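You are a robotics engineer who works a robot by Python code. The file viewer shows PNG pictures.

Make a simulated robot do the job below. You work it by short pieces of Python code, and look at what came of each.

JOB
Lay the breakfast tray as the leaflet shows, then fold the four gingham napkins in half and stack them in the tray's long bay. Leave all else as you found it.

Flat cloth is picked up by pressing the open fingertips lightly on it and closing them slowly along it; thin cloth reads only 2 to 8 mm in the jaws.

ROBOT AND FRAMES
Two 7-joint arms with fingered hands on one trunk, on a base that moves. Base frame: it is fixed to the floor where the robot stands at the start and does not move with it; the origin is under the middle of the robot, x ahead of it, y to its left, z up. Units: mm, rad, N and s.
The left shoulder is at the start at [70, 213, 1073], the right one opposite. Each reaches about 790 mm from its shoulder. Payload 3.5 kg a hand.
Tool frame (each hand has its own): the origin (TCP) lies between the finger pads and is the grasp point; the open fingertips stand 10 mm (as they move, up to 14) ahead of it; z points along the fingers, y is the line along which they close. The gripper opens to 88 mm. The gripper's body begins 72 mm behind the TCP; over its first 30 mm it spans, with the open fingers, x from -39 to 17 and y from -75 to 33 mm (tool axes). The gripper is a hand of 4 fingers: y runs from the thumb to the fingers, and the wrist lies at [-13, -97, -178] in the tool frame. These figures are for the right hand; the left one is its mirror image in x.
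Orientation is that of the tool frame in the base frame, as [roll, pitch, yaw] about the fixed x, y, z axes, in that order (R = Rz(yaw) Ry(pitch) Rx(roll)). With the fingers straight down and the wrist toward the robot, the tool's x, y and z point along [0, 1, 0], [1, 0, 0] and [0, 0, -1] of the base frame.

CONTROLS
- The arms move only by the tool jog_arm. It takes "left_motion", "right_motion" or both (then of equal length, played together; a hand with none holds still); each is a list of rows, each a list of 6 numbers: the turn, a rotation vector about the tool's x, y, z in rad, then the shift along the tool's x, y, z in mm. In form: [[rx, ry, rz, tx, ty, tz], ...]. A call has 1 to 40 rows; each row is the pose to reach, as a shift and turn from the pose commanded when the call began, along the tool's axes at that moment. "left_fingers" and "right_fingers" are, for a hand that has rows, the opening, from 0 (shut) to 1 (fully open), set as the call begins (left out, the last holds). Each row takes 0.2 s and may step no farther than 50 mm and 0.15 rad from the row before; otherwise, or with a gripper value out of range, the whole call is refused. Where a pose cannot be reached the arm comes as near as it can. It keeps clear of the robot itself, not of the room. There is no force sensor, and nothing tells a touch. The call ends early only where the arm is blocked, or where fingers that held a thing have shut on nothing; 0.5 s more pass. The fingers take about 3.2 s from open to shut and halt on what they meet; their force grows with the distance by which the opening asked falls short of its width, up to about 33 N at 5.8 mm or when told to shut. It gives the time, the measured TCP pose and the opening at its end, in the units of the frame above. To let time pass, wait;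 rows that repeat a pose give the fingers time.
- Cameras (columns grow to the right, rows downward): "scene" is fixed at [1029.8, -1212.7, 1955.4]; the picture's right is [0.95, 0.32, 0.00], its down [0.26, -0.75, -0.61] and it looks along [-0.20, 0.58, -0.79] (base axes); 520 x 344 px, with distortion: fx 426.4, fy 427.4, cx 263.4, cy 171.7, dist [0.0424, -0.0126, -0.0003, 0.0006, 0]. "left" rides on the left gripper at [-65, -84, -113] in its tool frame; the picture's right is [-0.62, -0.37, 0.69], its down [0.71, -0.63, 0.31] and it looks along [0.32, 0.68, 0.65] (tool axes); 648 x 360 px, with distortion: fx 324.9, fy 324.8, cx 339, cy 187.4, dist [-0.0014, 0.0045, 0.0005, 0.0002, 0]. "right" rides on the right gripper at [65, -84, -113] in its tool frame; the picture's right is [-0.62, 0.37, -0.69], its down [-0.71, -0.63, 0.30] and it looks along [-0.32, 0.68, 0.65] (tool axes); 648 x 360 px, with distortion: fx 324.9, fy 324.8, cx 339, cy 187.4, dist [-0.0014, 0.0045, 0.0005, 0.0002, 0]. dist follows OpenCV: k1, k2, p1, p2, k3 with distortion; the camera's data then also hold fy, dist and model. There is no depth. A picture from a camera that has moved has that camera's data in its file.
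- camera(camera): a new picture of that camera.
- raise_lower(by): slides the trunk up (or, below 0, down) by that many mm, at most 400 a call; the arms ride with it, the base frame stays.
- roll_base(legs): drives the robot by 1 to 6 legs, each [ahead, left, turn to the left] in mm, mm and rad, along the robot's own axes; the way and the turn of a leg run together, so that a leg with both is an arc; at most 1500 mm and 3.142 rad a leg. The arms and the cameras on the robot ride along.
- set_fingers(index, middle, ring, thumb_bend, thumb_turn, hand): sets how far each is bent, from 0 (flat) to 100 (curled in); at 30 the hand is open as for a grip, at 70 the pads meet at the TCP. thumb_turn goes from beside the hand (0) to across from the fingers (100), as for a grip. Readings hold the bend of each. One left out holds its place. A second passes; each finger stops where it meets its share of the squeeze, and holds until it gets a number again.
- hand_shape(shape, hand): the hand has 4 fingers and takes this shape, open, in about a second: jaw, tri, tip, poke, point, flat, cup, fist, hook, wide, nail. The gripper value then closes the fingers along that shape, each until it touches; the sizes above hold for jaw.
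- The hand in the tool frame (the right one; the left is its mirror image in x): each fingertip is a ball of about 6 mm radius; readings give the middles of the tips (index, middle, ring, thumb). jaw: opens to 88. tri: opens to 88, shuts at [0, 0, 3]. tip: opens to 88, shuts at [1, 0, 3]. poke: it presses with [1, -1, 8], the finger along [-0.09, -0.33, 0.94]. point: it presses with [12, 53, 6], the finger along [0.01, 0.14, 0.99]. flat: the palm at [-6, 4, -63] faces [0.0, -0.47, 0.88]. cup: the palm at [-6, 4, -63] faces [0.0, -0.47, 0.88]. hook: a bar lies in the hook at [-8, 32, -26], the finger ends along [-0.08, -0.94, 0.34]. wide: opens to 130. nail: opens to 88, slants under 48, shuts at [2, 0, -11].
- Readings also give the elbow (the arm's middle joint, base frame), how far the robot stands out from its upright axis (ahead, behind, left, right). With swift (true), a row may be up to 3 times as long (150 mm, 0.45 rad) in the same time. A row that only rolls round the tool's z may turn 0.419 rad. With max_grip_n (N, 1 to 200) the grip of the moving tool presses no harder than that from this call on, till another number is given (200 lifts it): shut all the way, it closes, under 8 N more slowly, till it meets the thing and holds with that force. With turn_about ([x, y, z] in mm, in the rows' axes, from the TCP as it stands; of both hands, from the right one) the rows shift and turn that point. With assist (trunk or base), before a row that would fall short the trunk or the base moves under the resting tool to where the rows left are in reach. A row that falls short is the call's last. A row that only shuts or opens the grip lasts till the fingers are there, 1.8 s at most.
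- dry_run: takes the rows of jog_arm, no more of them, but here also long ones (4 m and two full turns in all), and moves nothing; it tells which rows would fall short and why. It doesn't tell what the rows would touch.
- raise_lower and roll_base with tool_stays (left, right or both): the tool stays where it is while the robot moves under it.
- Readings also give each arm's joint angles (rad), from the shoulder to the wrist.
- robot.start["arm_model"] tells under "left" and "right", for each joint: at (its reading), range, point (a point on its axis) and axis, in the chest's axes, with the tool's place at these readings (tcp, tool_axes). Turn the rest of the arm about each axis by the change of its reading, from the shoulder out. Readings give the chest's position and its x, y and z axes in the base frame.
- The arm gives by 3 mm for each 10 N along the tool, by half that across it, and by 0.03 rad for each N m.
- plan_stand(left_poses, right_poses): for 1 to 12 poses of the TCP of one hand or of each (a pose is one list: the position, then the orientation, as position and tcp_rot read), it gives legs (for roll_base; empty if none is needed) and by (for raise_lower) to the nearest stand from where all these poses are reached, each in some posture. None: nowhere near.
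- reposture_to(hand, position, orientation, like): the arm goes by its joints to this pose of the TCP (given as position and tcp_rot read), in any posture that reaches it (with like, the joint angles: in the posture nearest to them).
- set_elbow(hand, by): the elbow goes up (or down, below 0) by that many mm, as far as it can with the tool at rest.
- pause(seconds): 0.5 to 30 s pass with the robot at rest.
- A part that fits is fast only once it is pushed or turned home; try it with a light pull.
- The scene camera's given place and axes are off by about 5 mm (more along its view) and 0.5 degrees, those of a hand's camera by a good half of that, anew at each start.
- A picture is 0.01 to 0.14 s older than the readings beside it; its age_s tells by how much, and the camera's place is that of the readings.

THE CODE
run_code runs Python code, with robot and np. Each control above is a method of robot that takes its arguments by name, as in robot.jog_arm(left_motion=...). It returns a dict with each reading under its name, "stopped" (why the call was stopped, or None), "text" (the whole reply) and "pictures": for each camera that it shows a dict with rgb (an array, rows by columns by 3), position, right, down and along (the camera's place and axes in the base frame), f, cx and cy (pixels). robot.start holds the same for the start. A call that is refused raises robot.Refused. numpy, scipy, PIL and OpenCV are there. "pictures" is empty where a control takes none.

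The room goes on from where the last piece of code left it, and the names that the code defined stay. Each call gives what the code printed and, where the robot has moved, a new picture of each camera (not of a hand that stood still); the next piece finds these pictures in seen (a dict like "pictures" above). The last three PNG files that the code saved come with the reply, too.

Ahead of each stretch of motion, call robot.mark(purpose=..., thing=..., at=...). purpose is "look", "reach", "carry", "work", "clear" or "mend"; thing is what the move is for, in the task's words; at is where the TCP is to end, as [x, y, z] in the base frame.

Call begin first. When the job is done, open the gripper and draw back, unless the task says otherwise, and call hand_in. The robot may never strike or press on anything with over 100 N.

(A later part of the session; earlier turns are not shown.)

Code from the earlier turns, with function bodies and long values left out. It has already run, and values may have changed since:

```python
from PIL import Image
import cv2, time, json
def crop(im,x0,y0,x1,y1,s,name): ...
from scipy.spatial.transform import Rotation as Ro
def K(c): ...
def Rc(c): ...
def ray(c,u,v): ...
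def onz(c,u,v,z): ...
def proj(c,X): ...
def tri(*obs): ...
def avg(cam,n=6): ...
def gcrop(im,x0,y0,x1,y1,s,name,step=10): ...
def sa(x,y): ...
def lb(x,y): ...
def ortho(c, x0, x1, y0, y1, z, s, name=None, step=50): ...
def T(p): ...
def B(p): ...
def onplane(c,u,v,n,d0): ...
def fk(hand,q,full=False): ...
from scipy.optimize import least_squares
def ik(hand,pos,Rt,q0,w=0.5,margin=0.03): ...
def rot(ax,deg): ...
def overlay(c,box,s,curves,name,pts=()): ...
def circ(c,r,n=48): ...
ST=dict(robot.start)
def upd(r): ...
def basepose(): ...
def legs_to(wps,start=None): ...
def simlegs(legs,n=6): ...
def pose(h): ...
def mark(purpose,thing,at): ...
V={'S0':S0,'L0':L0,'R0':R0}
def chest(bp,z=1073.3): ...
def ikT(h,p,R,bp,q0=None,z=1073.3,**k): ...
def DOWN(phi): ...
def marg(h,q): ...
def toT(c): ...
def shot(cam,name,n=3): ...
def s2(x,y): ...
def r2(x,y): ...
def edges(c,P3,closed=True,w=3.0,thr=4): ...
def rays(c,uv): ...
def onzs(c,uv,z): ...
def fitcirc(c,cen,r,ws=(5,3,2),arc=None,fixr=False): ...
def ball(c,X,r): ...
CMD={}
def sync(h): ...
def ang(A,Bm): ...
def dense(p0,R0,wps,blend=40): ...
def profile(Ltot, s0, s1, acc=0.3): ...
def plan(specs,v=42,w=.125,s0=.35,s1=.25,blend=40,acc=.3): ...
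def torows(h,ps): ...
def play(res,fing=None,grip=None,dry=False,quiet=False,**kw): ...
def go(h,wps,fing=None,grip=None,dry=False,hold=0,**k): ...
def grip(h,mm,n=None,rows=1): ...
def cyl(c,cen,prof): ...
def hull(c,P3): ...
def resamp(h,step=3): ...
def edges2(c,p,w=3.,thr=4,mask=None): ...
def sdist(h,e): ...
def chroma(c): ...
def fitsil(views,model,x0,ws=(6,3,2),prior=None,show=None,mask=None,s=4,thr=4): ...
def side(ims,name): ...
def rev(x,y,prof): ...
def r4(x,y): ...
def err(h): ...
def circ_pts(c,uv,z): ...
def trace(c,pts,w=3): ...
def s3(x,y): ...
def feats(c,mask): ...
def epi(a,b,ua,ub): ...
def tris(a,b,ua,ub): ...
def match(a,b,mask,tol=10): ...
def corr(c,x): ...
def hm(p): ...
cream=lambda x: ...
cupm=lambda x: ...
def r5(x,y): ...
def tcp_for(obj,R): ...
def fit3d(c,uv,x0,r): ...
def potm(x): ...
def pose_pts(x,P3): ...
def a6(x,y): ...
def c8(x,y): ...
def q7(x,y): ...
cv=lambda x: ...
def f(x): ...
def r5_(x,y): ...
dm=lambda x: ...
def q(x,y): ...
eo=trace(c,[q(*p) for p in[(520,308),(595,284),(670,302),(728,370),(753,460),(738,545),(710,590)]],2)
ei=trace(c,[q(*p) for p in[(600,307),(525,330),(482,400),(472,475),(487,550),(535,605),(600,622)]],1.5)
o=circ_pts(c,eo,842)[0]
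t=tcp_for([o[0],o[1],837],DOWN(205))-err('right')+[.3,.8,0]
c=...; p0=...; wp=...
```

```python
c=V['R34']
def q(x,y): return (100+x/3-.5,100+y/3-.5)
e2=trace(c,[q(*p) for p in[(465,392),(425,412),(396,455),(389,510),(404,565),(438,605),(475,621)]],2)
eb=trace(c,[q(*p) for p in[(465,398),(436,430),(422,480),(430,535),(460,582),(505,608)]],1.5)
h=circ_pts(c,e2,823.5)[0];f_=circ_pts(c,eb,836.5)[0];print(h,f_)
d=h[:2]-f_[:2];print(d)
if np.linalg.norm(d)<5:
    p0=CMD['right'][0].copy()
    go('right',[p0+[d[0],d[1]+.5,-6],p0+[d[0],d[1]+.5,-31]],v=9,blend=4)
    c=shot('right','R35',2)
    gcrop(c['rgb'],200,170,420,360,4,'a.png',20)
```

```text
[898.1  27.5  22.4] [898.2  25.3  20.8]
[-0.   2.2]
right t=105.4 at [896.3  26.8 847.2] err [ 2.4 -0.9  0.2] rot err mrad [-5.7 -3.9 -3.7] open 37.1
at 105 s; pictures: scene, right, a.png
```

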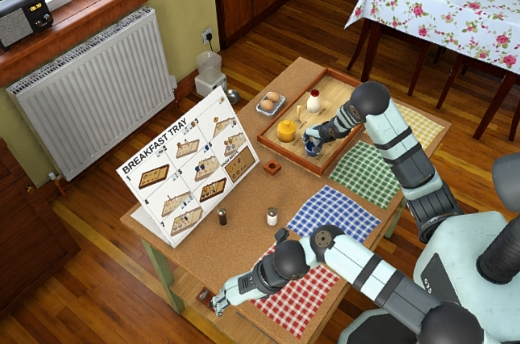

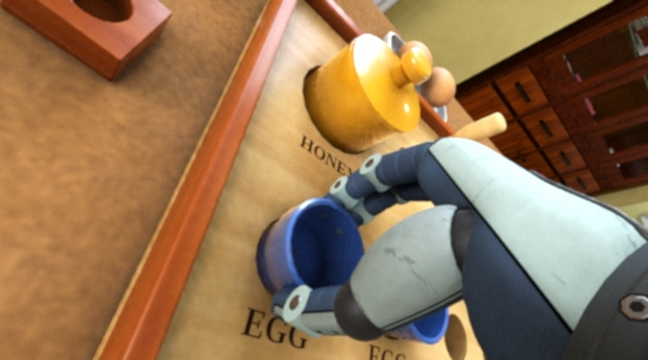

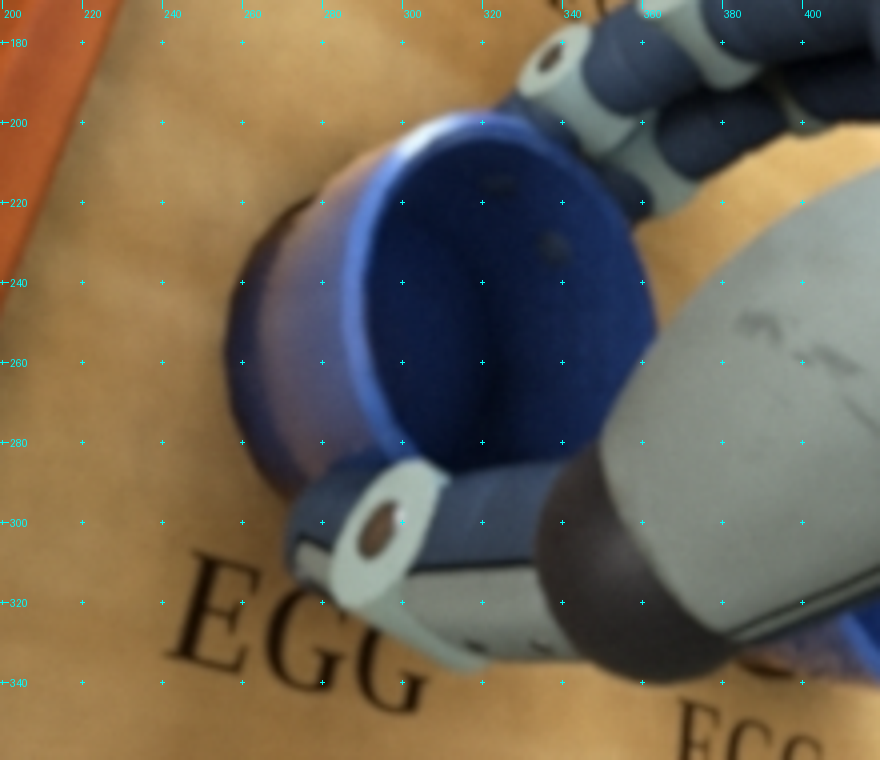

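```python
mark('clear','second egg cup',[895,27,950])
grip('right',66)
def eggpts(x,n=15):
    # centre, azimuth of the point, elevation, half length, radius, asymmetry
    az,el=np.radians(x[3:5]);ax=np.array([np.cos(az)*np.cos(el),np.sin(az)*np.cos(el),np.sin(el)]);u=np.array([-np.sin(az),np.cos(az),0]);v=np.cross(ax,u)
    t=np.linspace(0,np.pi,25);s=np.cos(t);r=x[6]*np.sin(t)*(1-x[7]/100*s);ph=np.linspace(0,2*np.pi,28,endpoint=False)
    return (x[:3]+(s*x[5])[:,None,None]*ax+r[:,None,None]*(np.cos(ph)[None,:,None]*u+np.sin(ph)[None,:,None]*v)).reshape(-1,3)
EG={}
for nm,x0 in(('A',[636,133,819,180,0,26,19.5,8]),('B',[632,184,819,180,0,26,19.5,8])):
    x,e=fitsil([V['L0']],lambda x:[eggpts(x)],np.array(x0)+[3,1,2,0,0,0,0,0],prior=[0,0,10,0,.5,0,0,0],ws=(6,4,2),show='a%s.png'%nm);print(nm,'L0',x,e)
    x,e=fitsil([V['L2']],lambda x:[eggpts(x)],x+[-4,-11,0,0,0,0,0,0],prior=[0,0,10,0,.5,0,0,0],ws=(6,4,2),show='b%s.png'%nm);print(nm,'L2',x,e)
    x,e=fitsil([V['R12'],V['R26'],V['R27']],lambda x:[eggpts(x)],np.array(x0)+[-7,-4,-4,0,0,0,0,0],prior=[0,0,0,0,.2,0,0,0],ws=(8,5,2),show='c%s.png'%nm,s=3);print(nm,'R',x,e);EG[nm]=x
side([Image.open(f+'.png') for f in('aA','aB','bA','bB')],'a.png');side([Image.open(f+'.png') for f in('cA','cB')],'b.png')
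side([Image.fromarray(V['R10']['rgb'][60:160,340:490]).resize((900,600),Image.LANCZOS),Image.fromarray(V['R28']['rgb'][0:100,190:290]).resize((600,600),Image.LANCZOS)],'c.png')
```

```text
right t=107.0 at [896.   26.7 846.4] err [ 2.1 -1.  -0.6] rot err mrad [-5.7 -3.9 -3.7] open 66.9
A L0 [641.6 134.6 821.  187.1  -0.   30.9  20.5   0.5] 0.19113575136462765
A L2 [637.2 124.8 821.  195.5   0.   34.9  23.6  27.8] 0.5830399252294521
A R [631.2 126.3 819.6 183.3 -16.6  28.2  20.8   1. ] 0.32701670182459935
B L0 [635.1 188.3 821.  201.3  -0.   30.7  23.9  15.2] 0.2881615643328739
B L2 [632.6 179.6 821.  205.9   0.1  35.1  24.7   7.1] 0.5246271925419319
B R [618.  177.8 813.3 176.7 -25.1  37.7  21.    8.8] 0.33083062884976616
at 107 s; pictures: scene, right, a.png, b.png, c.png
```

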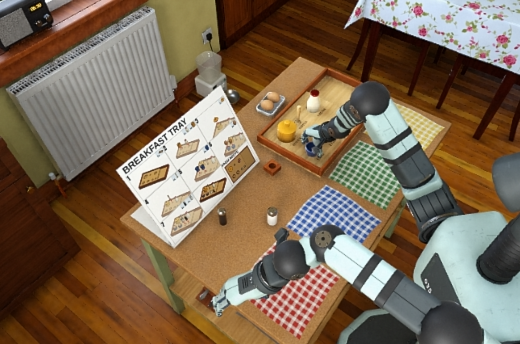

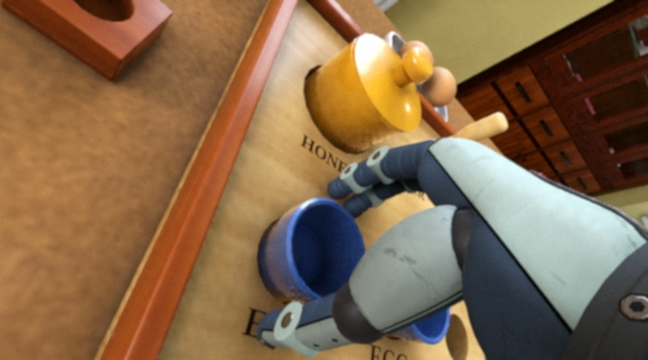

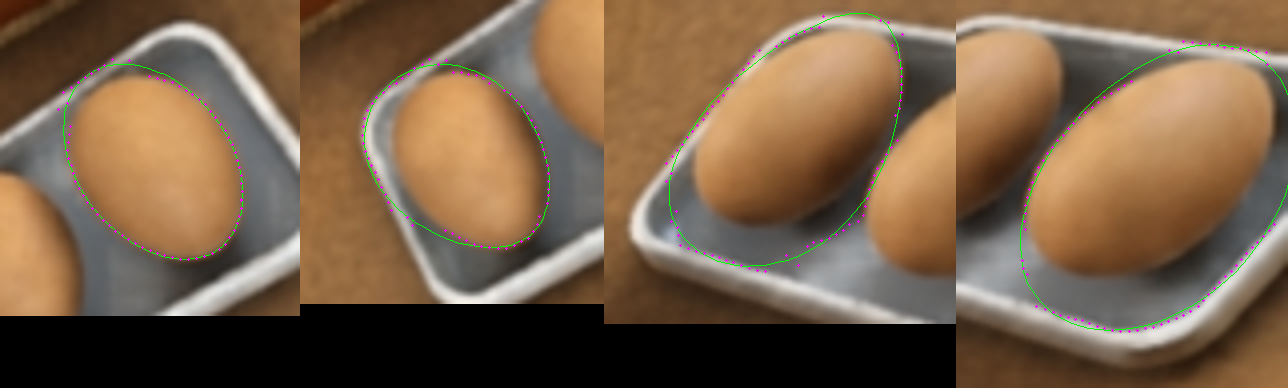

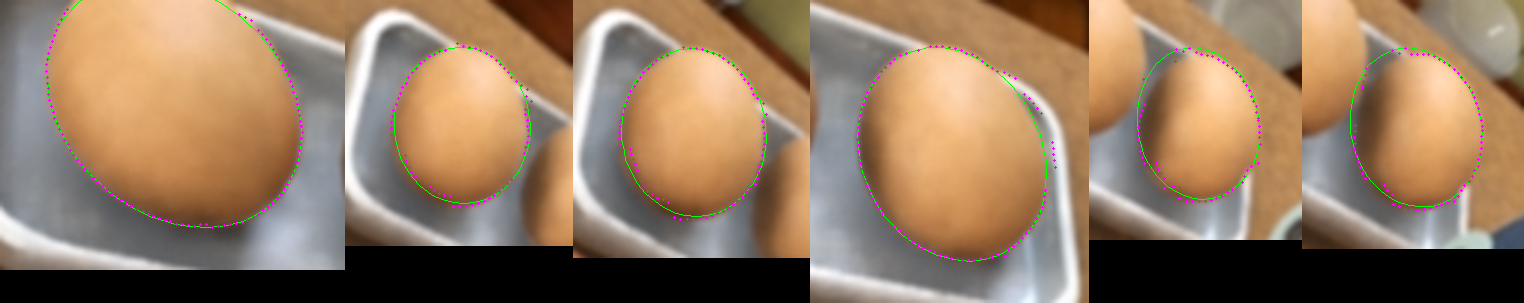

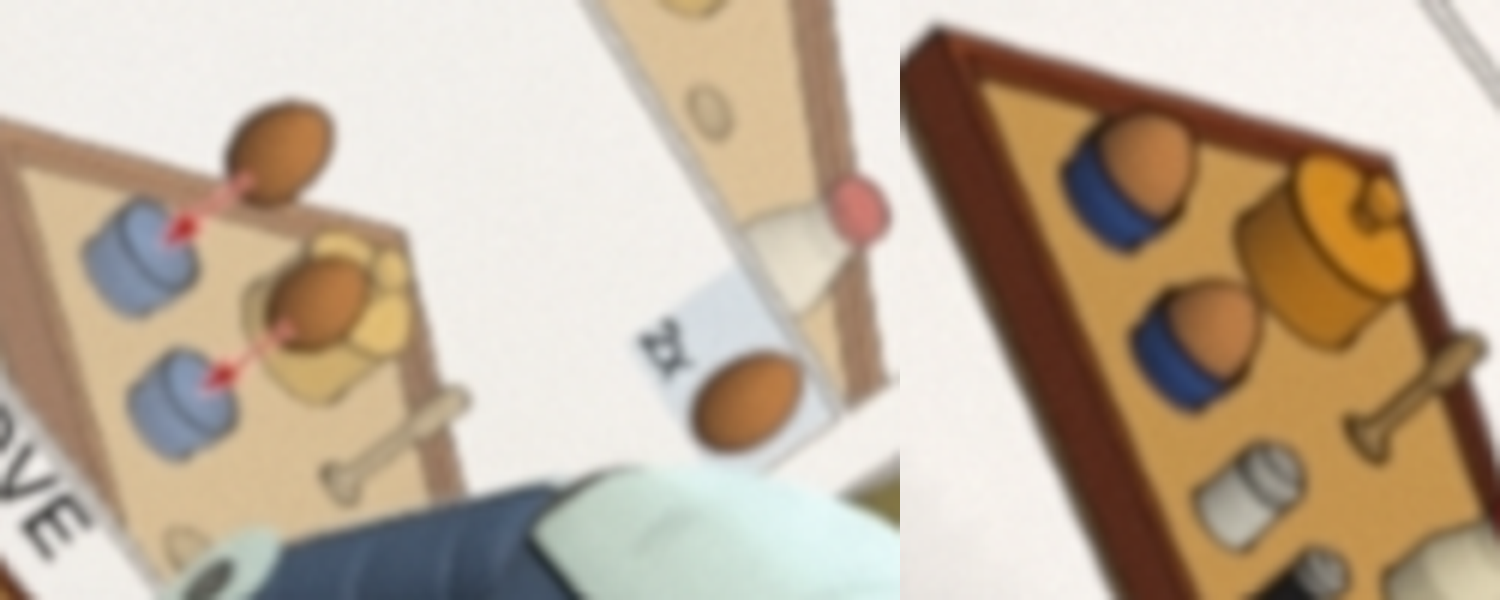

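```python
def eggf(c):
    im=c['rgb'].astype(float);d=dict(c);d['feat']=((im[...,0]-im[...,2])/(im[...,0]+im[...,2]+20)*300)[...,None];return d
for nm,x0 in(('A',[636,133,819,180,0,27,19.5,8]),('B',[632,184,819,180,0,27,19.5,8])):
    x,e=fitsil([eggf(V['L0'])],lambda x:[eggpts(x)],np.array(x0)+[3,1,2,0,0,0,0,0],prior=[0,0,10,0,.5,0,0,0],ws=(6,4,2),show='a%s.png'%nm,thr=12);print(nm,'L0',x,e)
    x,e=fitsil([eggf(V['L2'])],lambda x:[eggpts(x)],x+[-4,-11,0,0,0,0,0,0],prior=[0,0,10,0,.5,0,0,0],ws=(6,4,2),show='b%s.png'%nm,thr=12);print(nm,'L2',x,e)
    x,e=fitsil([eggf(V[k]) for k in('R12','R26','R27')],lambda x:[eggpts(x)],np.array(x0)+[-7,-4,-4,0,0,0,0,0],prior=[0,0,0,0,.2,0,0,0],ws=(8,5,2),show='c%s.png'%nm,s=3,thr=12);print(nm,'R',x,e);EG[nm]=x
side([Image.open(f+'.png') for f in('aA','aB','bA','bB')],'a.png');side([Image.open(f+'.png') for f in('cA','cB')],'b.png')
def orthoT(c,x0,x1,y0,y1,z,s,name=None,step=20): return ortho(c,x0,x1,y0,y1,z,s,name,step)
orthoT(V['L0'],570,700,80,240,812,6,'c.png')
```

```text
A L0 [638.2 134.  821.  184.5  -0.   29.3  20.6  12.3] 0.10165075530779244
A L2 [631.1 121.  821.  191.4  -0.2  30.2  21.5  12.1] 0.25749355038877025
A R [631.6 126.3 819.4 185.1  -1.   26.   20.7  -2.4] 0.3607639597746072
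B L0 [635.9 185.7 821.  187.1  -0.   31.7  20.3  -1.7] 0.25889201945210116
B L2 [625.6 173.5 821.  176.8   0.1  28.4  21.8  32.6] 0.33728153382425713
B R [623.9 176.4 819.8 193.1  25.7  26.2  20.3   7.2] 0.27070203874007215
at 107 s; pictures: a.png, b.png, c.png
```

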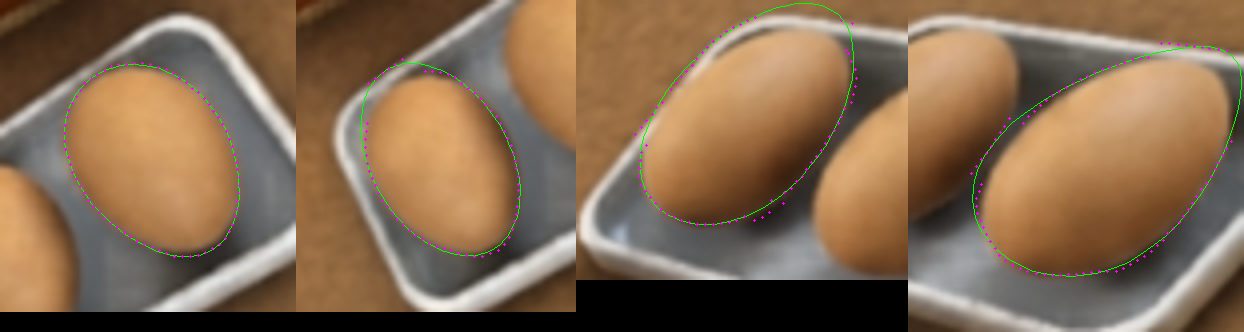

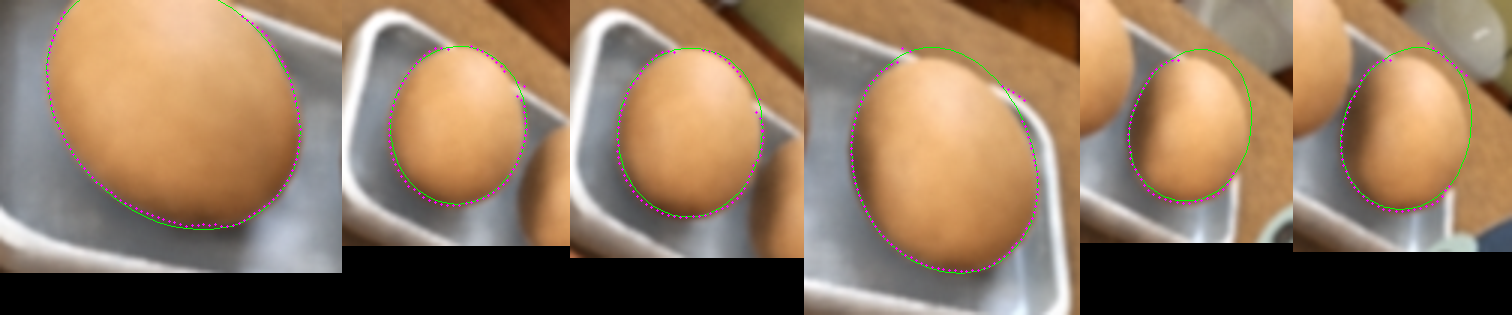

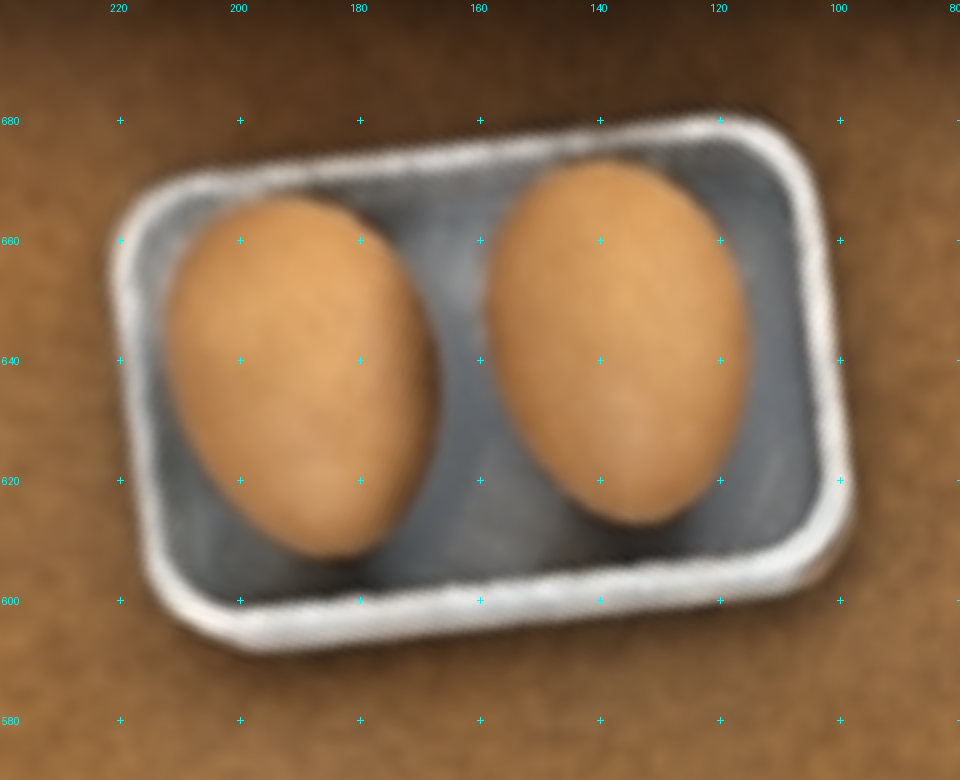

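```python
def EGGR(tilt,phi=-90):
    # closing axis horizontal (azimuth phi); tilt>0: fingers lean toward tool +x
    return DOWN(phi)@rot('y',tilt)
print(EGGR(45,-84)[:,2],EGGR(-45,-90)[:,2])
def chain(h,poses,bp,q0,z=1073.3,n=3):
    q=np.array(q0);worst=0;mm=9;prev=None;out=[]
    for p,R in poses:
        seq=[(p,R)] if prev is None else [(prev[0]+(np.array(p)-prev[0])*t,prev[1]@Ro.from_rotvec(Ro.from_matrix(prev[1].T@R).as_rotvec()*t).as_matrix()) for t in np.linspace(0,1,n+1)[1:]]
        for pp_,RR in seq:
            q,e=ikT(h,pp_,RR,bp,q,z,margin=.08);worst=max(worst,e)
        out.append(q);prev=(np.array(p,float),R)
    return worst,out
t0=time.time()
for h,tl in(('right',45),('left',45)):
  for bp in [(800,770,-90),(900,770,-90),(1000,770,-90),(900,770,-70),(1000,770,-65),(900,770,-110),(800,770,-110),(800,770,-130),(900,770,-140),(1000,770,-160),(700,770,-100)]:
    poses=[((800,250,980),DOWN(-90)),((630,128,820),EGGR(tl,-84)),((630,180,820),EGGR(tl,-84)),((750,150,980),EGGR(0)),((898,27,862),EGGR(tl-90)),((898,107,862),EGGR(tl-90))]
    w,qs=chain(h,poses,bp,ST[h+'_joint angles'])
    print(h,bp,'%.1f'%w,[marg(h,q) for q in qs[1:]] if w<2 else '')
print(time.time()-t0)
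```

```text
[ 0.7  0.1 -0.7] [-0.7 -0.  -0.7]
right (800, 770, -90) 102.9 
right (900, 770, -90) 57.4 
right (1000, 770, -90) 25.1 
right (900, 770, -70) 10.6 
right (1000, 770, -65) 0.0 ['0.81@j4', '0.29@j5', '0.43@j2', '0.08@j2', '0.08@j2']
right (900, 770, -110) 136.3 
right (800, 770, -110) 186.8 
right (800, 770, -130) 278.0 
right (900, 770, -140) 273.1 
right (1000, 770, -160) 324.6 
right (700, 770, -100) 199.6 
left (800, 770, -90) 116.4 
left (900, 770, -90) 179.5 
left (1000, 770, -90) 245.5 
left (900, 770, -70) 262.6 
left (1000, 770, -65) 351.8 
left (900, 770, -110) 144.2 
left (800, 770, -110) 161.3 
left (800, 770, -130) 111.3 
left (900, 770, -140) 111.8 
left (1000, 770, -160) 18.5 
left (700, 770, -100) 189.7 
2.694878578186035
at 107 s; pictures: none, as the robot has not moved
```

```python
h='right'
for psi in(30,55):
  for bp in [(900,770,-90),(1000,770,-90),(1050,770,-80),(1000,770,-70),(1100,770,-70),(1100,770,-55),(950,770,-75)]:
    Rp=rot('z',psi)@EGGR(-45)
    poses=[((800,250,980),DOWN(-90)),((560,128,900),EGGR(45,-84)),((630,128,820),EGGR(45,-84)),((630,180,820),EGGR(45,-84)),((750,150,980),EGGR(0,-75)),((898,27,862),Rp),((898,107,862),Rp)]
    w,qs=chain(h,poses,bp,ST[h+'_joint angles'])
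    print(psi,bp,'%.1f'%w,[marg(h,q) for q in qs[1:]] if w<2 else '')
print(ST['right_joint angles'],ST['right_elbow'])
```

```text
30 (900, 770, -90) 6.7 
30 (1000, 770, -90) 20.0 
30 (1050, 770, -80) 30.5 
30 (1000, 770, -70) 0.1 ['0.22@j4', '0.82@j4', '0.96@j2', '0.13@j5', '0.51@j5', '0.22@j5']
30 (1100, 770, -70) 51.5 
30 (1100, 770, -55) 149.1 
30 (950, 770, -75) 0.0 ['0.70@j4', '0.94@j5', '0.70@j1', '0.25@j1', '0.11@j2', '0.08@j2']
55 (900, 770, -90) 0.0 ['0.65@j4', '0.84@j4', '0.95@j5', '0.48@j1', '0.08@j2', '0.09@j2']
55 (1000, 770, -90) 20.0 
55 (1050, 770, -80) 30.5 
55 (1000, 770, -70) 0.1 ['0.22@j4', '0.82@j4', '0.96@j2', '0.13@j5', '0.95@j5', '0.64@j4']
55 (1100, 770, -70) 51.5 
55 (1100, 770, -55) 145.0 
55 (950, 770, -75) 0.0 ['0.70@j4', '0.94@j5', '0.70@j1', '0.25@j1', '0.30@j2', '0.23@j2']
[2.566, 0.508, -1.152, 2.039, -0.305, 0.243, 0.103] [1020.9, -434.8, 1273.0]
at 107 s; pictures: none, as the robot has not moved
```

```python
def drive(wps):
    b0=basepose();L=legs_to(wps);r=upd(robot.roll_base(legs=L));b1=basepose()
    Rz=rot('z',b1[2]-b0[2])
    for h in CMD:
        p,R=CMD[h];CMD[h]=(Rz@(p-[b0[0],b0[1],0])+[b1[0],b1[1],0],Rz@R)
    print('t',r['time'],'base',b1,{h:(err(h),round(ang(pose(h)[1],CMD[h][1]),3)) for h in CMD});return r
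p0=CMD['right'][0].copy()
go('right',[p0+[0,0,70],((885,-20,1000),DOWN(190))],blend=35)
mark('reach','egg',[630,180,822])
drive([(1600,520,-122),(1330,850,-95),(975,772,-72)])
c=shot('right','R36');c2=shot('left','L4');print(pose('right')[0],pose('left')[0])
```

```text
right t=109.2 at [886.7 -18.8 999.5] err [ 1.7  1.2 -0.5] rot err mrad [-4.  -6.4 -0.3] open 66.6
t 118.3 base [979.7 770.9 -72.2] {'left': (array([3. , 6.3, 0.2]), np.float64(0.013)), 'right': (array([ 3.1,  2.8, -0.3]), np.float64(0.011))}
[506.8 303.1 999.7] [1113.5  228.1 1068.4]
at 118 s; pictures: scene, right, left
```

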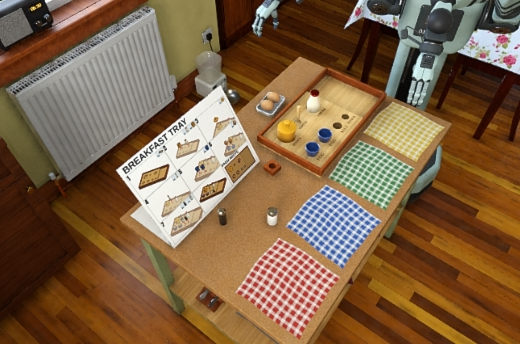

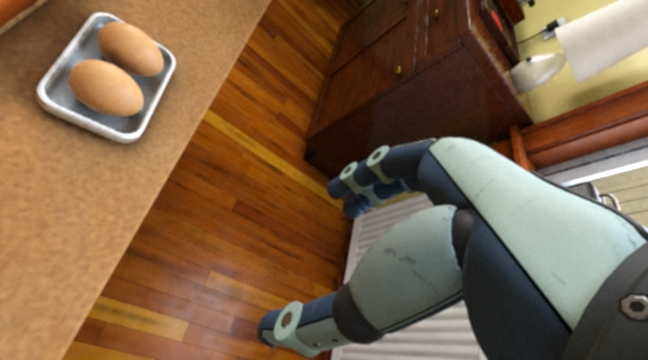

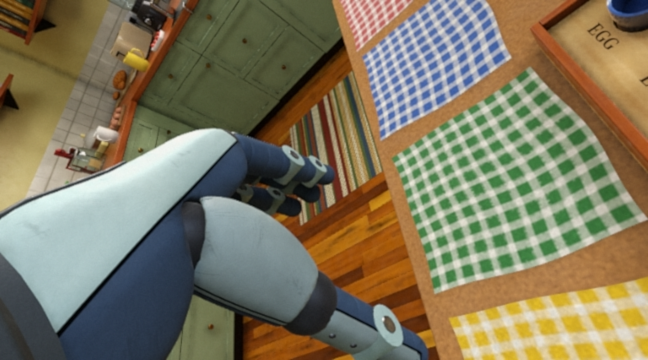

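```python
def rrect(x,z=None,n=8):
    cx,cy,zz,az,hw,hl,rr=x[:7];pts=[]
    for k,(sx,sy) in enumerate([(1,1),(-1,1),(-1,-1),(1,-1)]):
        for t in np.linspace(k*np.pi/2,(k+1)*np.pi/2,n): pts.append([sx*(hw-rr)+rr*np.cos(t),sy*(hl-rr)+rr*np.sin(t),0])
    return np.array(pts)@rot('z',az).T+[cx,cy,zz if z is None else z]
c=V['R36']
gcrop(c['rgb'],20,0,200,160,7,'a.png',10)
for nm,uv in(('A',(131,48)),('B',(107,88))):
    o=onz(c,*uv,816);x,e=fitsil([c],lambda x:[eggpts(x)],[*o,186,0,28,20,10],prior=[0,0,10,0,.5,3,3,1],ws=(3,2,1.5),show='c%s.png'%nm);print(nm,x,e);EG[nm]=x
side([Image.open(f+'.png') for f in('cA','cB')],'b.png')
gcrop(V['R12']['rgb'],0,0,230,130,5,'c.png',10)
```

```text
A [638.4 119.1 816.  182.2   0.1  27.8  20.6  10.1] 0.10158546484496145
B [632.7 170.5 816.  182.8   0.2  27.5  21.1  10.1] 0.13773390079036246
at 118 s; pictures: cB.png, b.png, c.png
```

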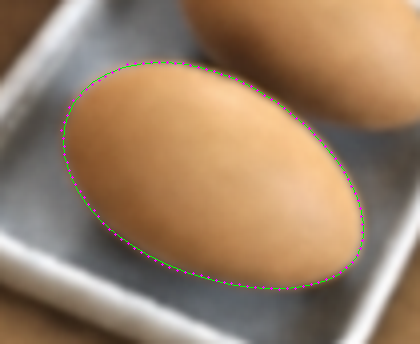

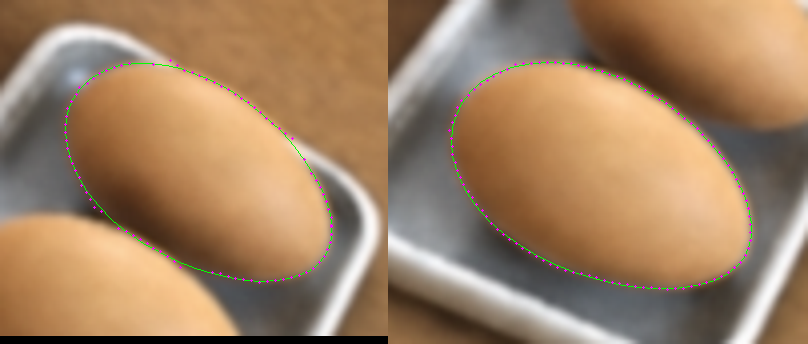

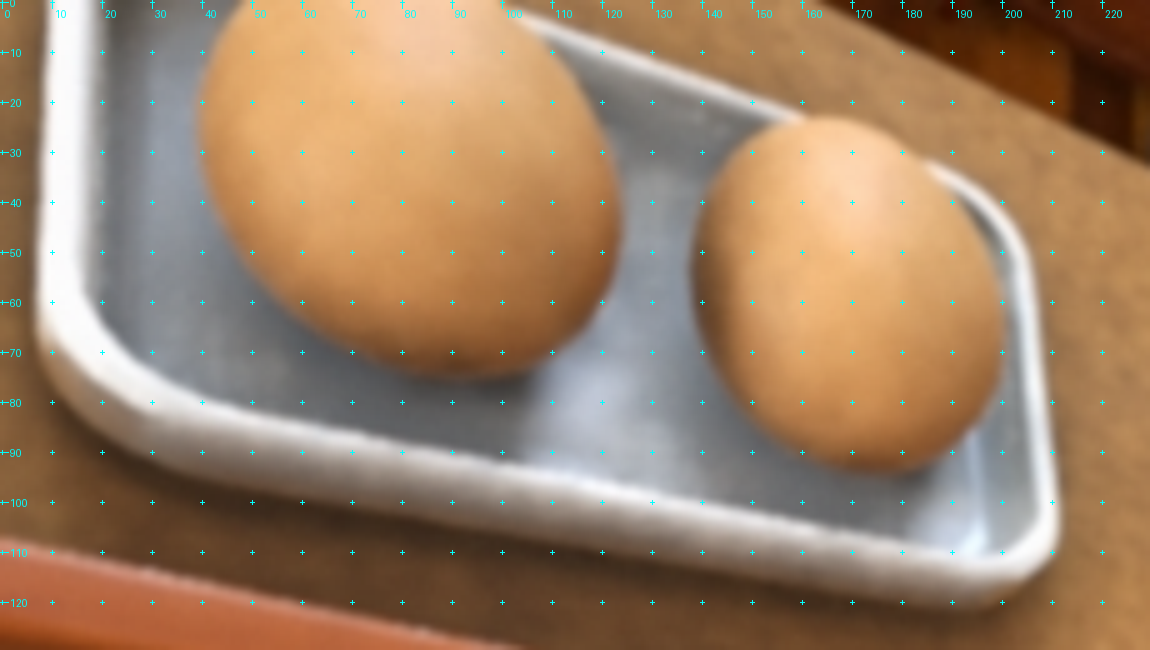

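```python
RE=EGGR(45,-86)
mark('reach','egg',[631,172,820])
wp=[((570,200,940),EGGR(35,-92)),((612,171,868),RE)]
go('right',wp,blend=50,dry=True)
go('right',wp,blend=50,fing=48,hold=1)
print(ST['right_fingertips'],ST['right_joint angles'])
c=shot('right','R37')
gcrop(c['rgb'],100,100,450,360,3,'a.png',20)
```

```text
10 rows: every row is in reach
right fingertips at the last pose, as now bent (base frame): [[639.0, -59.0, 871.0], [630.0, -57.0, 861.0], [595.0, -3.0, 886.0], [652.0, 19.0, 866.0]]
right t=121.4 at [617.5 173.7 869. ] err [5.5 2.7 1. ] rot err mrad [-2.6 -8.8  5.4] open 48.0
[[7.3, 30.1, 3.3], [-6.9, 30.0, 3.3], [-21.4, -6.0, -46.4], [0.0, -31.0, 3.7]] [2.353, 1.122, -0.531, 1.112, -1.025, -0.602, 0.033]
at 121 s; pictures: scene, right, a.png
```

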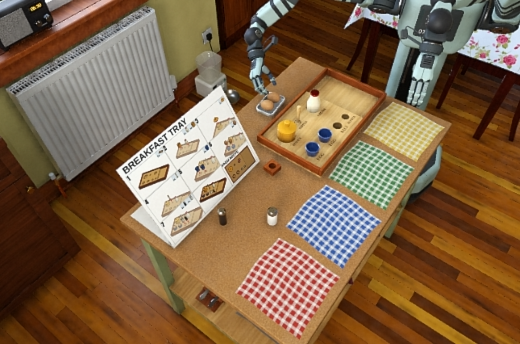

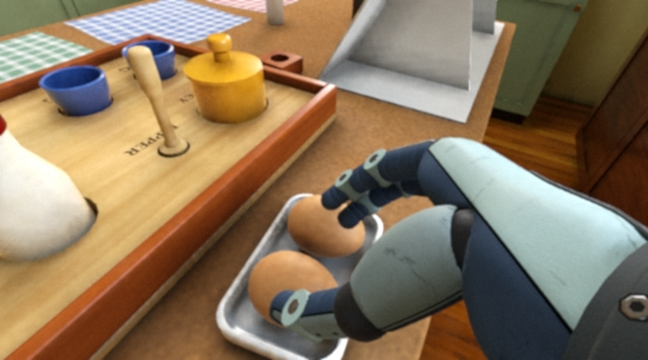

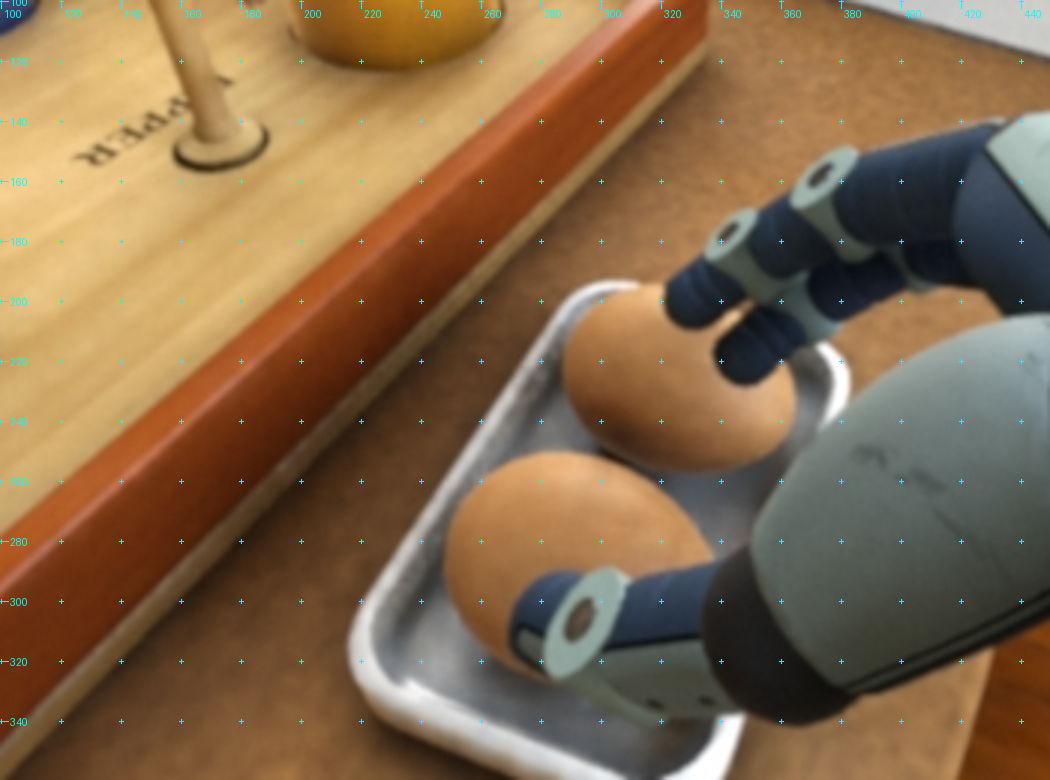

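```python
c=V['R37']
def q(x,y): return (100+x/3-.5,100+y/3-.5)
eB=np.vstack([trace(c,[q(*p) for p in[(520,668),(475,630),(447,575),(450,520),(485,475),(550,451),(600,457)]],2),trace(c,[q(*p) for p in[(650,480),(685,515),(710,550)]],2)])
eA=trace(c,[q(*p) for p in[(610,293),(577,320),(563,370),(580,418),(630,457),(700,472),(760,455),(793,415),(790,380)]],2)
def fitE(obs,x0,prior):
    x0=np.array(x0,float);f=lambda x:np.concatenate([sdist(hull(c_,eggpts(x)),e_) for c_,e_ in obs]+[np.array(prior)*(x-x0)])
    s=least_squares(f,x0,loss='soft_l1',jac=lambda x:np.stack([(f(x+d)-f(x-d))/.1 for d in np.eye(len(x))*.05],1));return s.x,np.median(abs(s.fun))
for nm,e in(('A',eA),('B',eB)):
    e36=edges2(V['R36'],resamp(hull(V['R36'],eggpts(EG[nm])),2),1.5)
    x0=EG[nm].copy();x0[5:]=[27.8,20.5,10]
    print(nm,'single',fitE([(c,e)],x0,[0,0,0,0,1,20,20,2]));print(nm,'both',fitE([(c,e),(V['R36'],e36)],x0,[0,0,0,0,1,1,1,2]))
print('cups',[onz(c,*uv,z) for uv in((75,77),(149,47)) for z in(848,852)],'dipper hole',onz(c,*q(222,147),822))
def fit_z(c,pts,zs,w=1.5):
    e=trace(c,pts,w)
    for z in zs: print(z,circ_pts(c,e,z))
    return e
gcrop(c['rgb'],20,20,200,130,6,'a.png',10)
```

```text
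A single (array([639.9, 125.8, 819.3, 183.2,   0.1,  27.8,  20.5,  10. ]), np.float64(0.1665882532494304))
A both (array([635.4, 134.3, 833.4, 180.2,   0.1,  26. ,  20.2,   9.9]), np.float64(0.5159472969038638))
B single (array([632.8, 178.1, 822.8, 181.8,   0.3,  27.8,  20.5,  10. ]), np.float64(0.09007387027680329))
B both (array([630.2, 182.2, 832.8, 183.4,   0.8,  25.8,  19.3,  10.1]), np.float64(0.3504401203656713))
cups [array([922.1,  96.8, 848. ]), array([912.6, 101.1, 852. ]), array([925.9,   9.3, 848. ]), array([916.3,  16. , 852. ])] dipper hole [793.  112.7 822. ]
at 121 s; pictures: a.png
```

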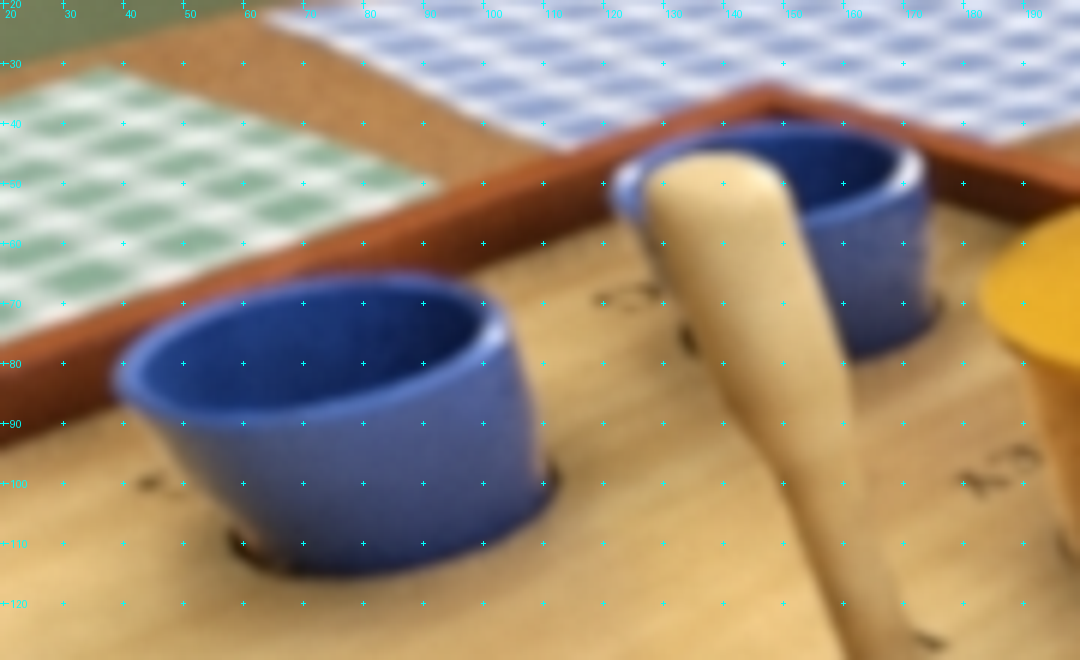

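```python
RE=EGGR(45,-87)
t=tcp_for([632.9,177,822],RE)-3*RE[:,2]-2.0*RE[:,1]-err('right')
go('right',[(t+[-6,0,24],RE),t],v=14,blend=10)
c=shot('right','R38',2)
gcrop(c['rgb'],220,140,460,360,4,'a.png',20)
```

```text
right t=122.9 at [631.5 178.  825.5] err [6.1 3.3 2.2] rot err mrad [-2.6 -9.8 13.8] open 48.3
at 123 s; pictures: scene, right, a.png
```

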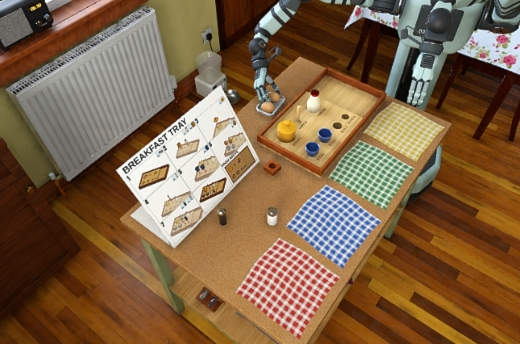

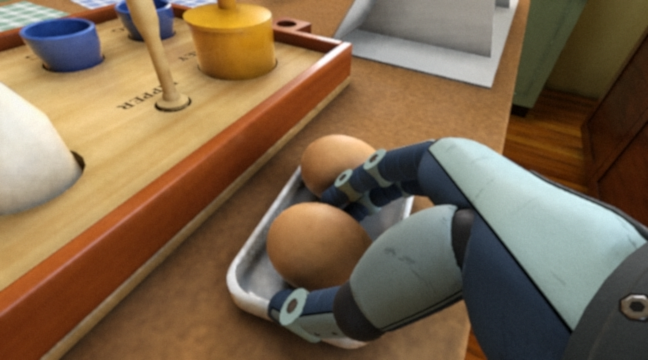

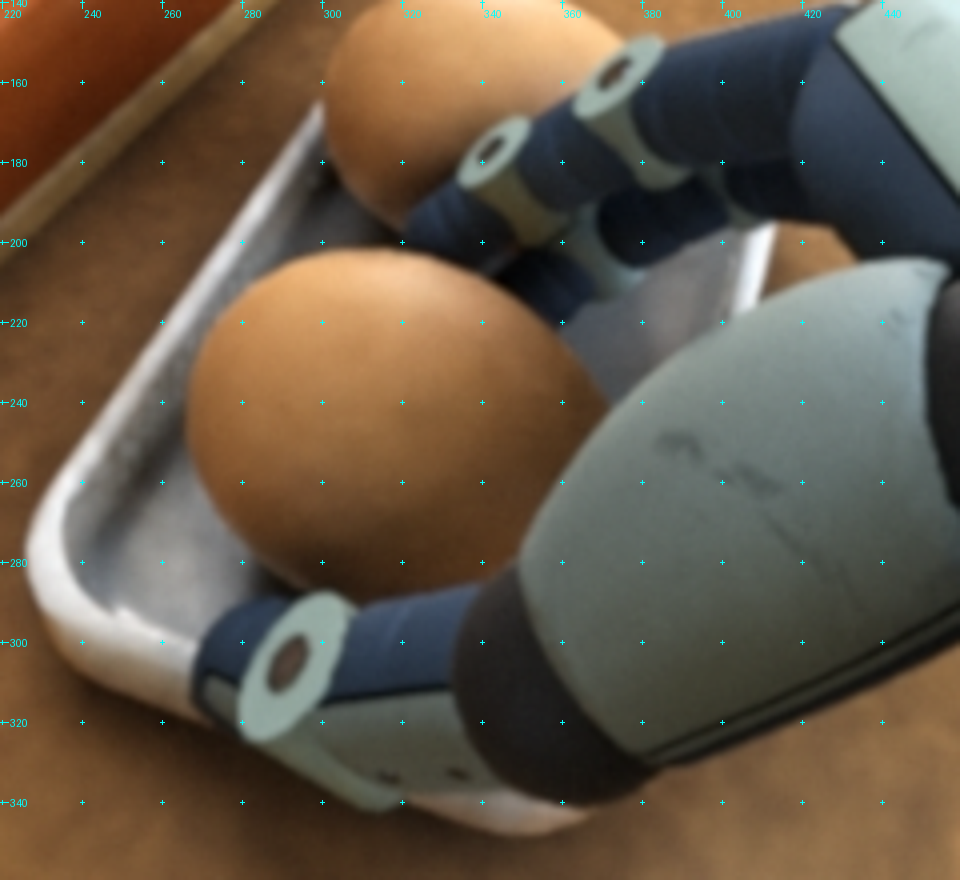

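```python
c=V['R38']
def q(x,y): return (220+x/4-.5,140+y/4-.5)
eB=trace(c,[q(*p) for p in[(295,583),(230,530),(190,440),(198,350),(260,275),(360,247),(450,262),(540,320),(600,390)]],2)
x,e=fitE([(c,eB)],[633,177,822,183,0,27.8,20.5,10],[0,0,0,0,1,20,20,2]);print(x,e)
p,R=c['tool'];print('in tool',(x[:3]-p)@R,'tips',[p+R@np.array(t) for t in ST['right_fingertips']])
```

```text
[631.3 179.2 824.1 176.8  -0.   27.8  20.5  10. ] 0.15889049348757553
in tool [-1.1 -1.2  0.9] tips [array([640.9, 148.5, 828.5]), array([631. , 147.9, 818.4]), array([583.1, 180.9, 842.7]), array([632.8, 209.2, 823.7])]
at 123 s; pictures: none, as the robot has not moved
```

```python
play({'right':[(CMD['right'][0]+[-1.8,0,0.3],CMD['right'][1])]*6},20,6)
print(ST['right_fingertips'],ST['right_bend'])
c=shot('right','R39',2)
gcrop(c['rgb'],220,140,460,360,4,'a.png',20)
```

```text
right t=124.7 at [629.3 178.1 825.3] err [5.7 3.3 1.7] rot err mrad [  2.5 -12.5   6.9] open 34.2
[[6.8, 22.0, 3.9], [-7.3, 21.1, 3.1], [-21.0, -5.2, -53.2], [0.9, -25.6, 3.3]] [55.0, 57.0, 100.0, 54.0, 100.0]
at 125 s; pictures: scene, right, a.png
```

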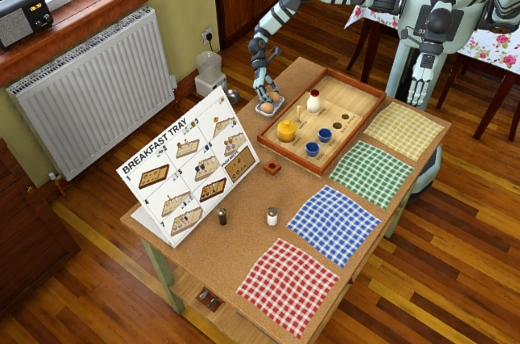

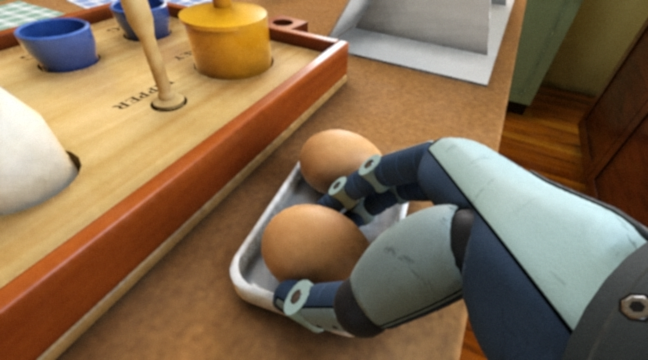

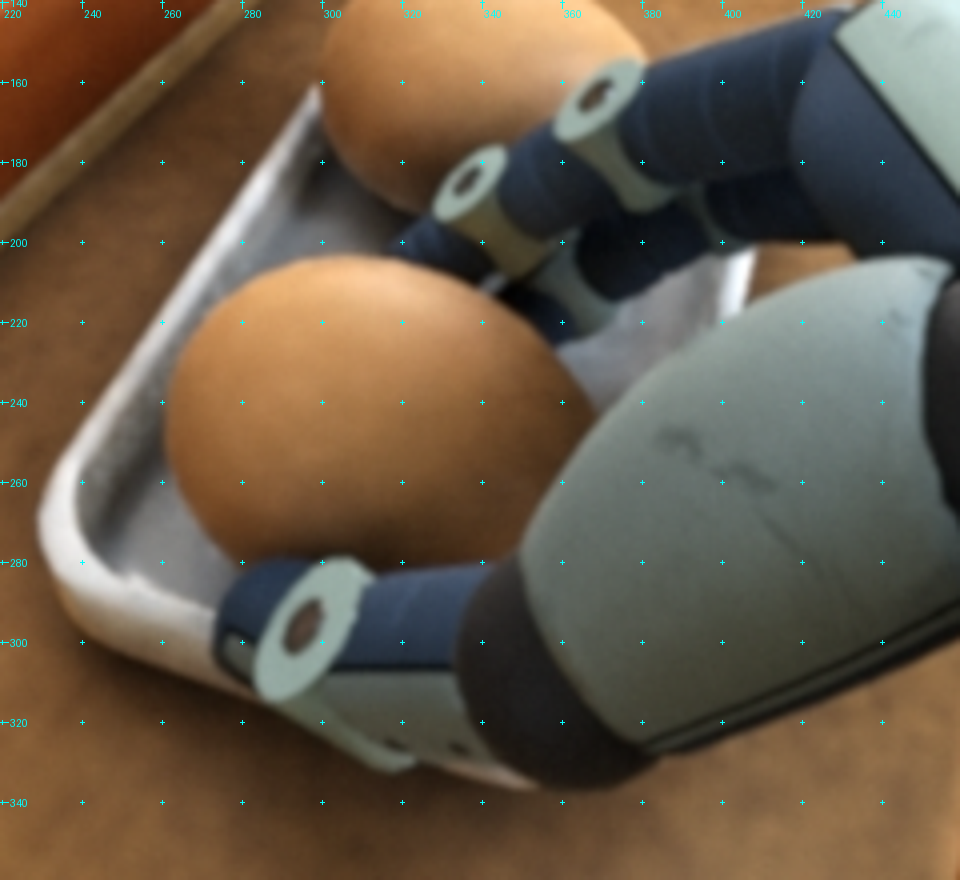

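```python
mark('carry','egg',[905,22,866])
go('right',[CMD['right'][0]+[0,0,28]],v=16,s1=.6)
c=shot('right','R40',2)
eB=trace(c,[q(*p) for p in[(230,555),(180,490),(164,420),(185,340),(250,278),(340,256),(440,268),(530,320),(590,400)]],3)
x,e=fitE([(c,eB)],[631,179,851,180,0,27.8,20.5,10],[0,0,0,0,0,20,20,2]);print(x,e)
p,R=c['tool'];print('in tool',(x[:3]-p)@R)
overlay(c,(220,140,460,360),4,[eggpts(x)[cv2.convexHull(proj(c,eggpts(x)).astype(np.float32),returnPoints=False).ravel()]],'a.png')
```

```text
right t=125.9 at [629.  178.4 852.7] err [5.3 3.6 1.1] rot err mrad [  0.9 -10.6   5.4] open 34.6
[630.7 180.  850.9 181.6   1.6  27.8  20.5  10. ] 0.1366074642867901
in tool [-0.  -1.5  2.5]
at 126 s; pictures: scene, right, a.png
```

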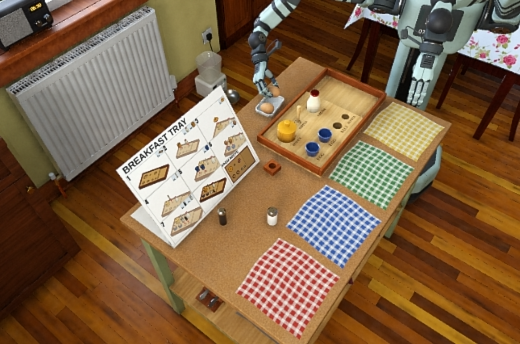

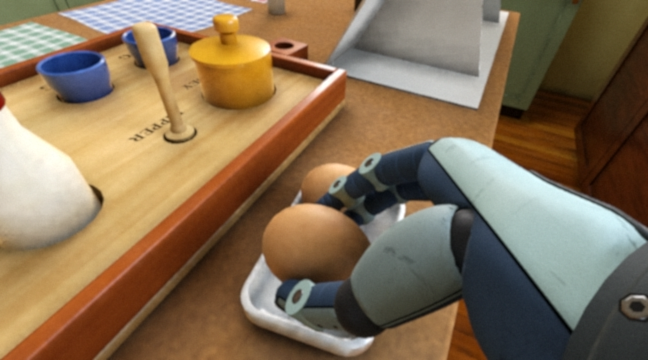

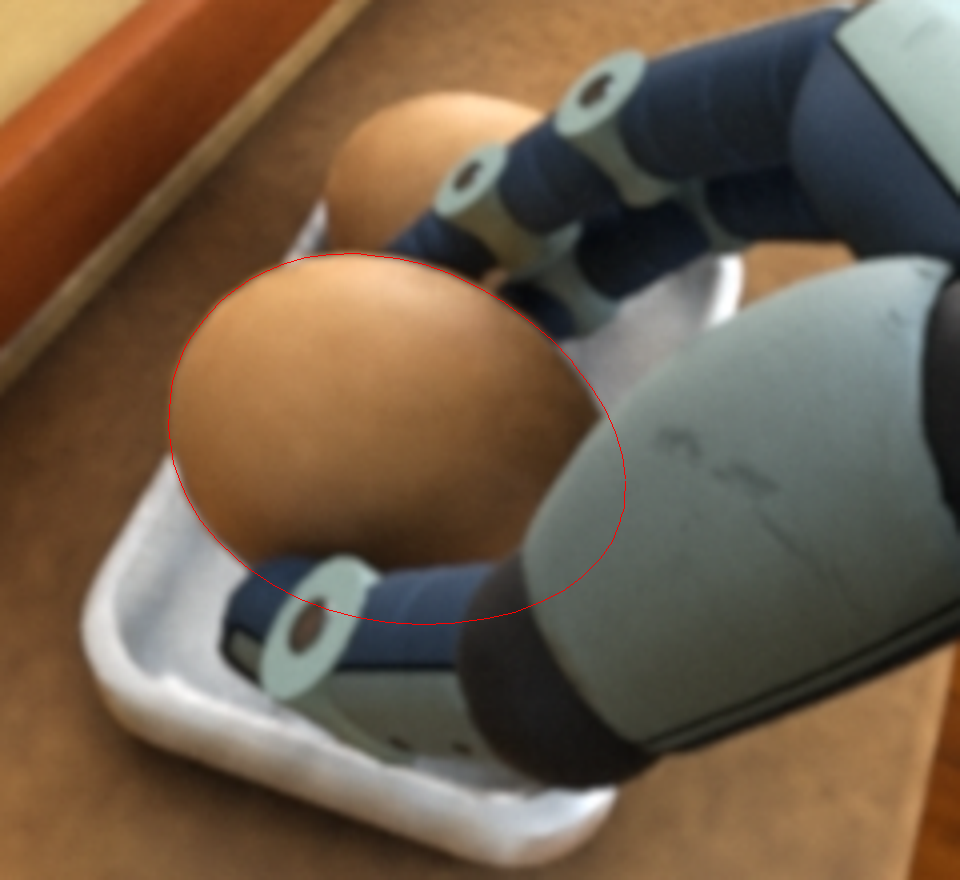

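```python
RP=rot('z',55)@EGGR(-46.5)
p0=CMD['right'][0].copy()
wp=[(p0+[5,-5,125],EGGR(35,-85)),((790,100,990),EGGR(-5,-62)),((903,22,965),RP),(903,22,908)]
go('right',wp,blend=[60,80,35],dry=True)
go('right',wp,blend=[60,80,35],s0=.5)
print(ST['right_fingertips'],ST['right_joint angles'])
c=shot('right','R41')
gcrop(c['rgb'],60,60,460,360,3,'a.png',20)
```

```text
19 rows: every row is in reach
right fingertips at the last pose, as now bent (base frame): [[892.0, -263.0, 903.0], [883.0, -269.0, 914.0], [892.0, -229.0, 964.0], [858.0, -228.0, 908.0]]
right t=130.6 at [909.5  27.5 910.9] err [6.5 5.5 2.9] rot err mrad [ 2.4 -9.8  7.4] open 35.4
[[7.3, 22.9, 3.0], [-7.3, 22.5, 3.4], [-21.7, -4.6, -53.7], [1.2, -25.4, 2.6]] [2.194, -0.199, -0.443, 1.504, -0.269, 0.276, -0.719]
at 131 s; pictures: scene, right, a.png
```

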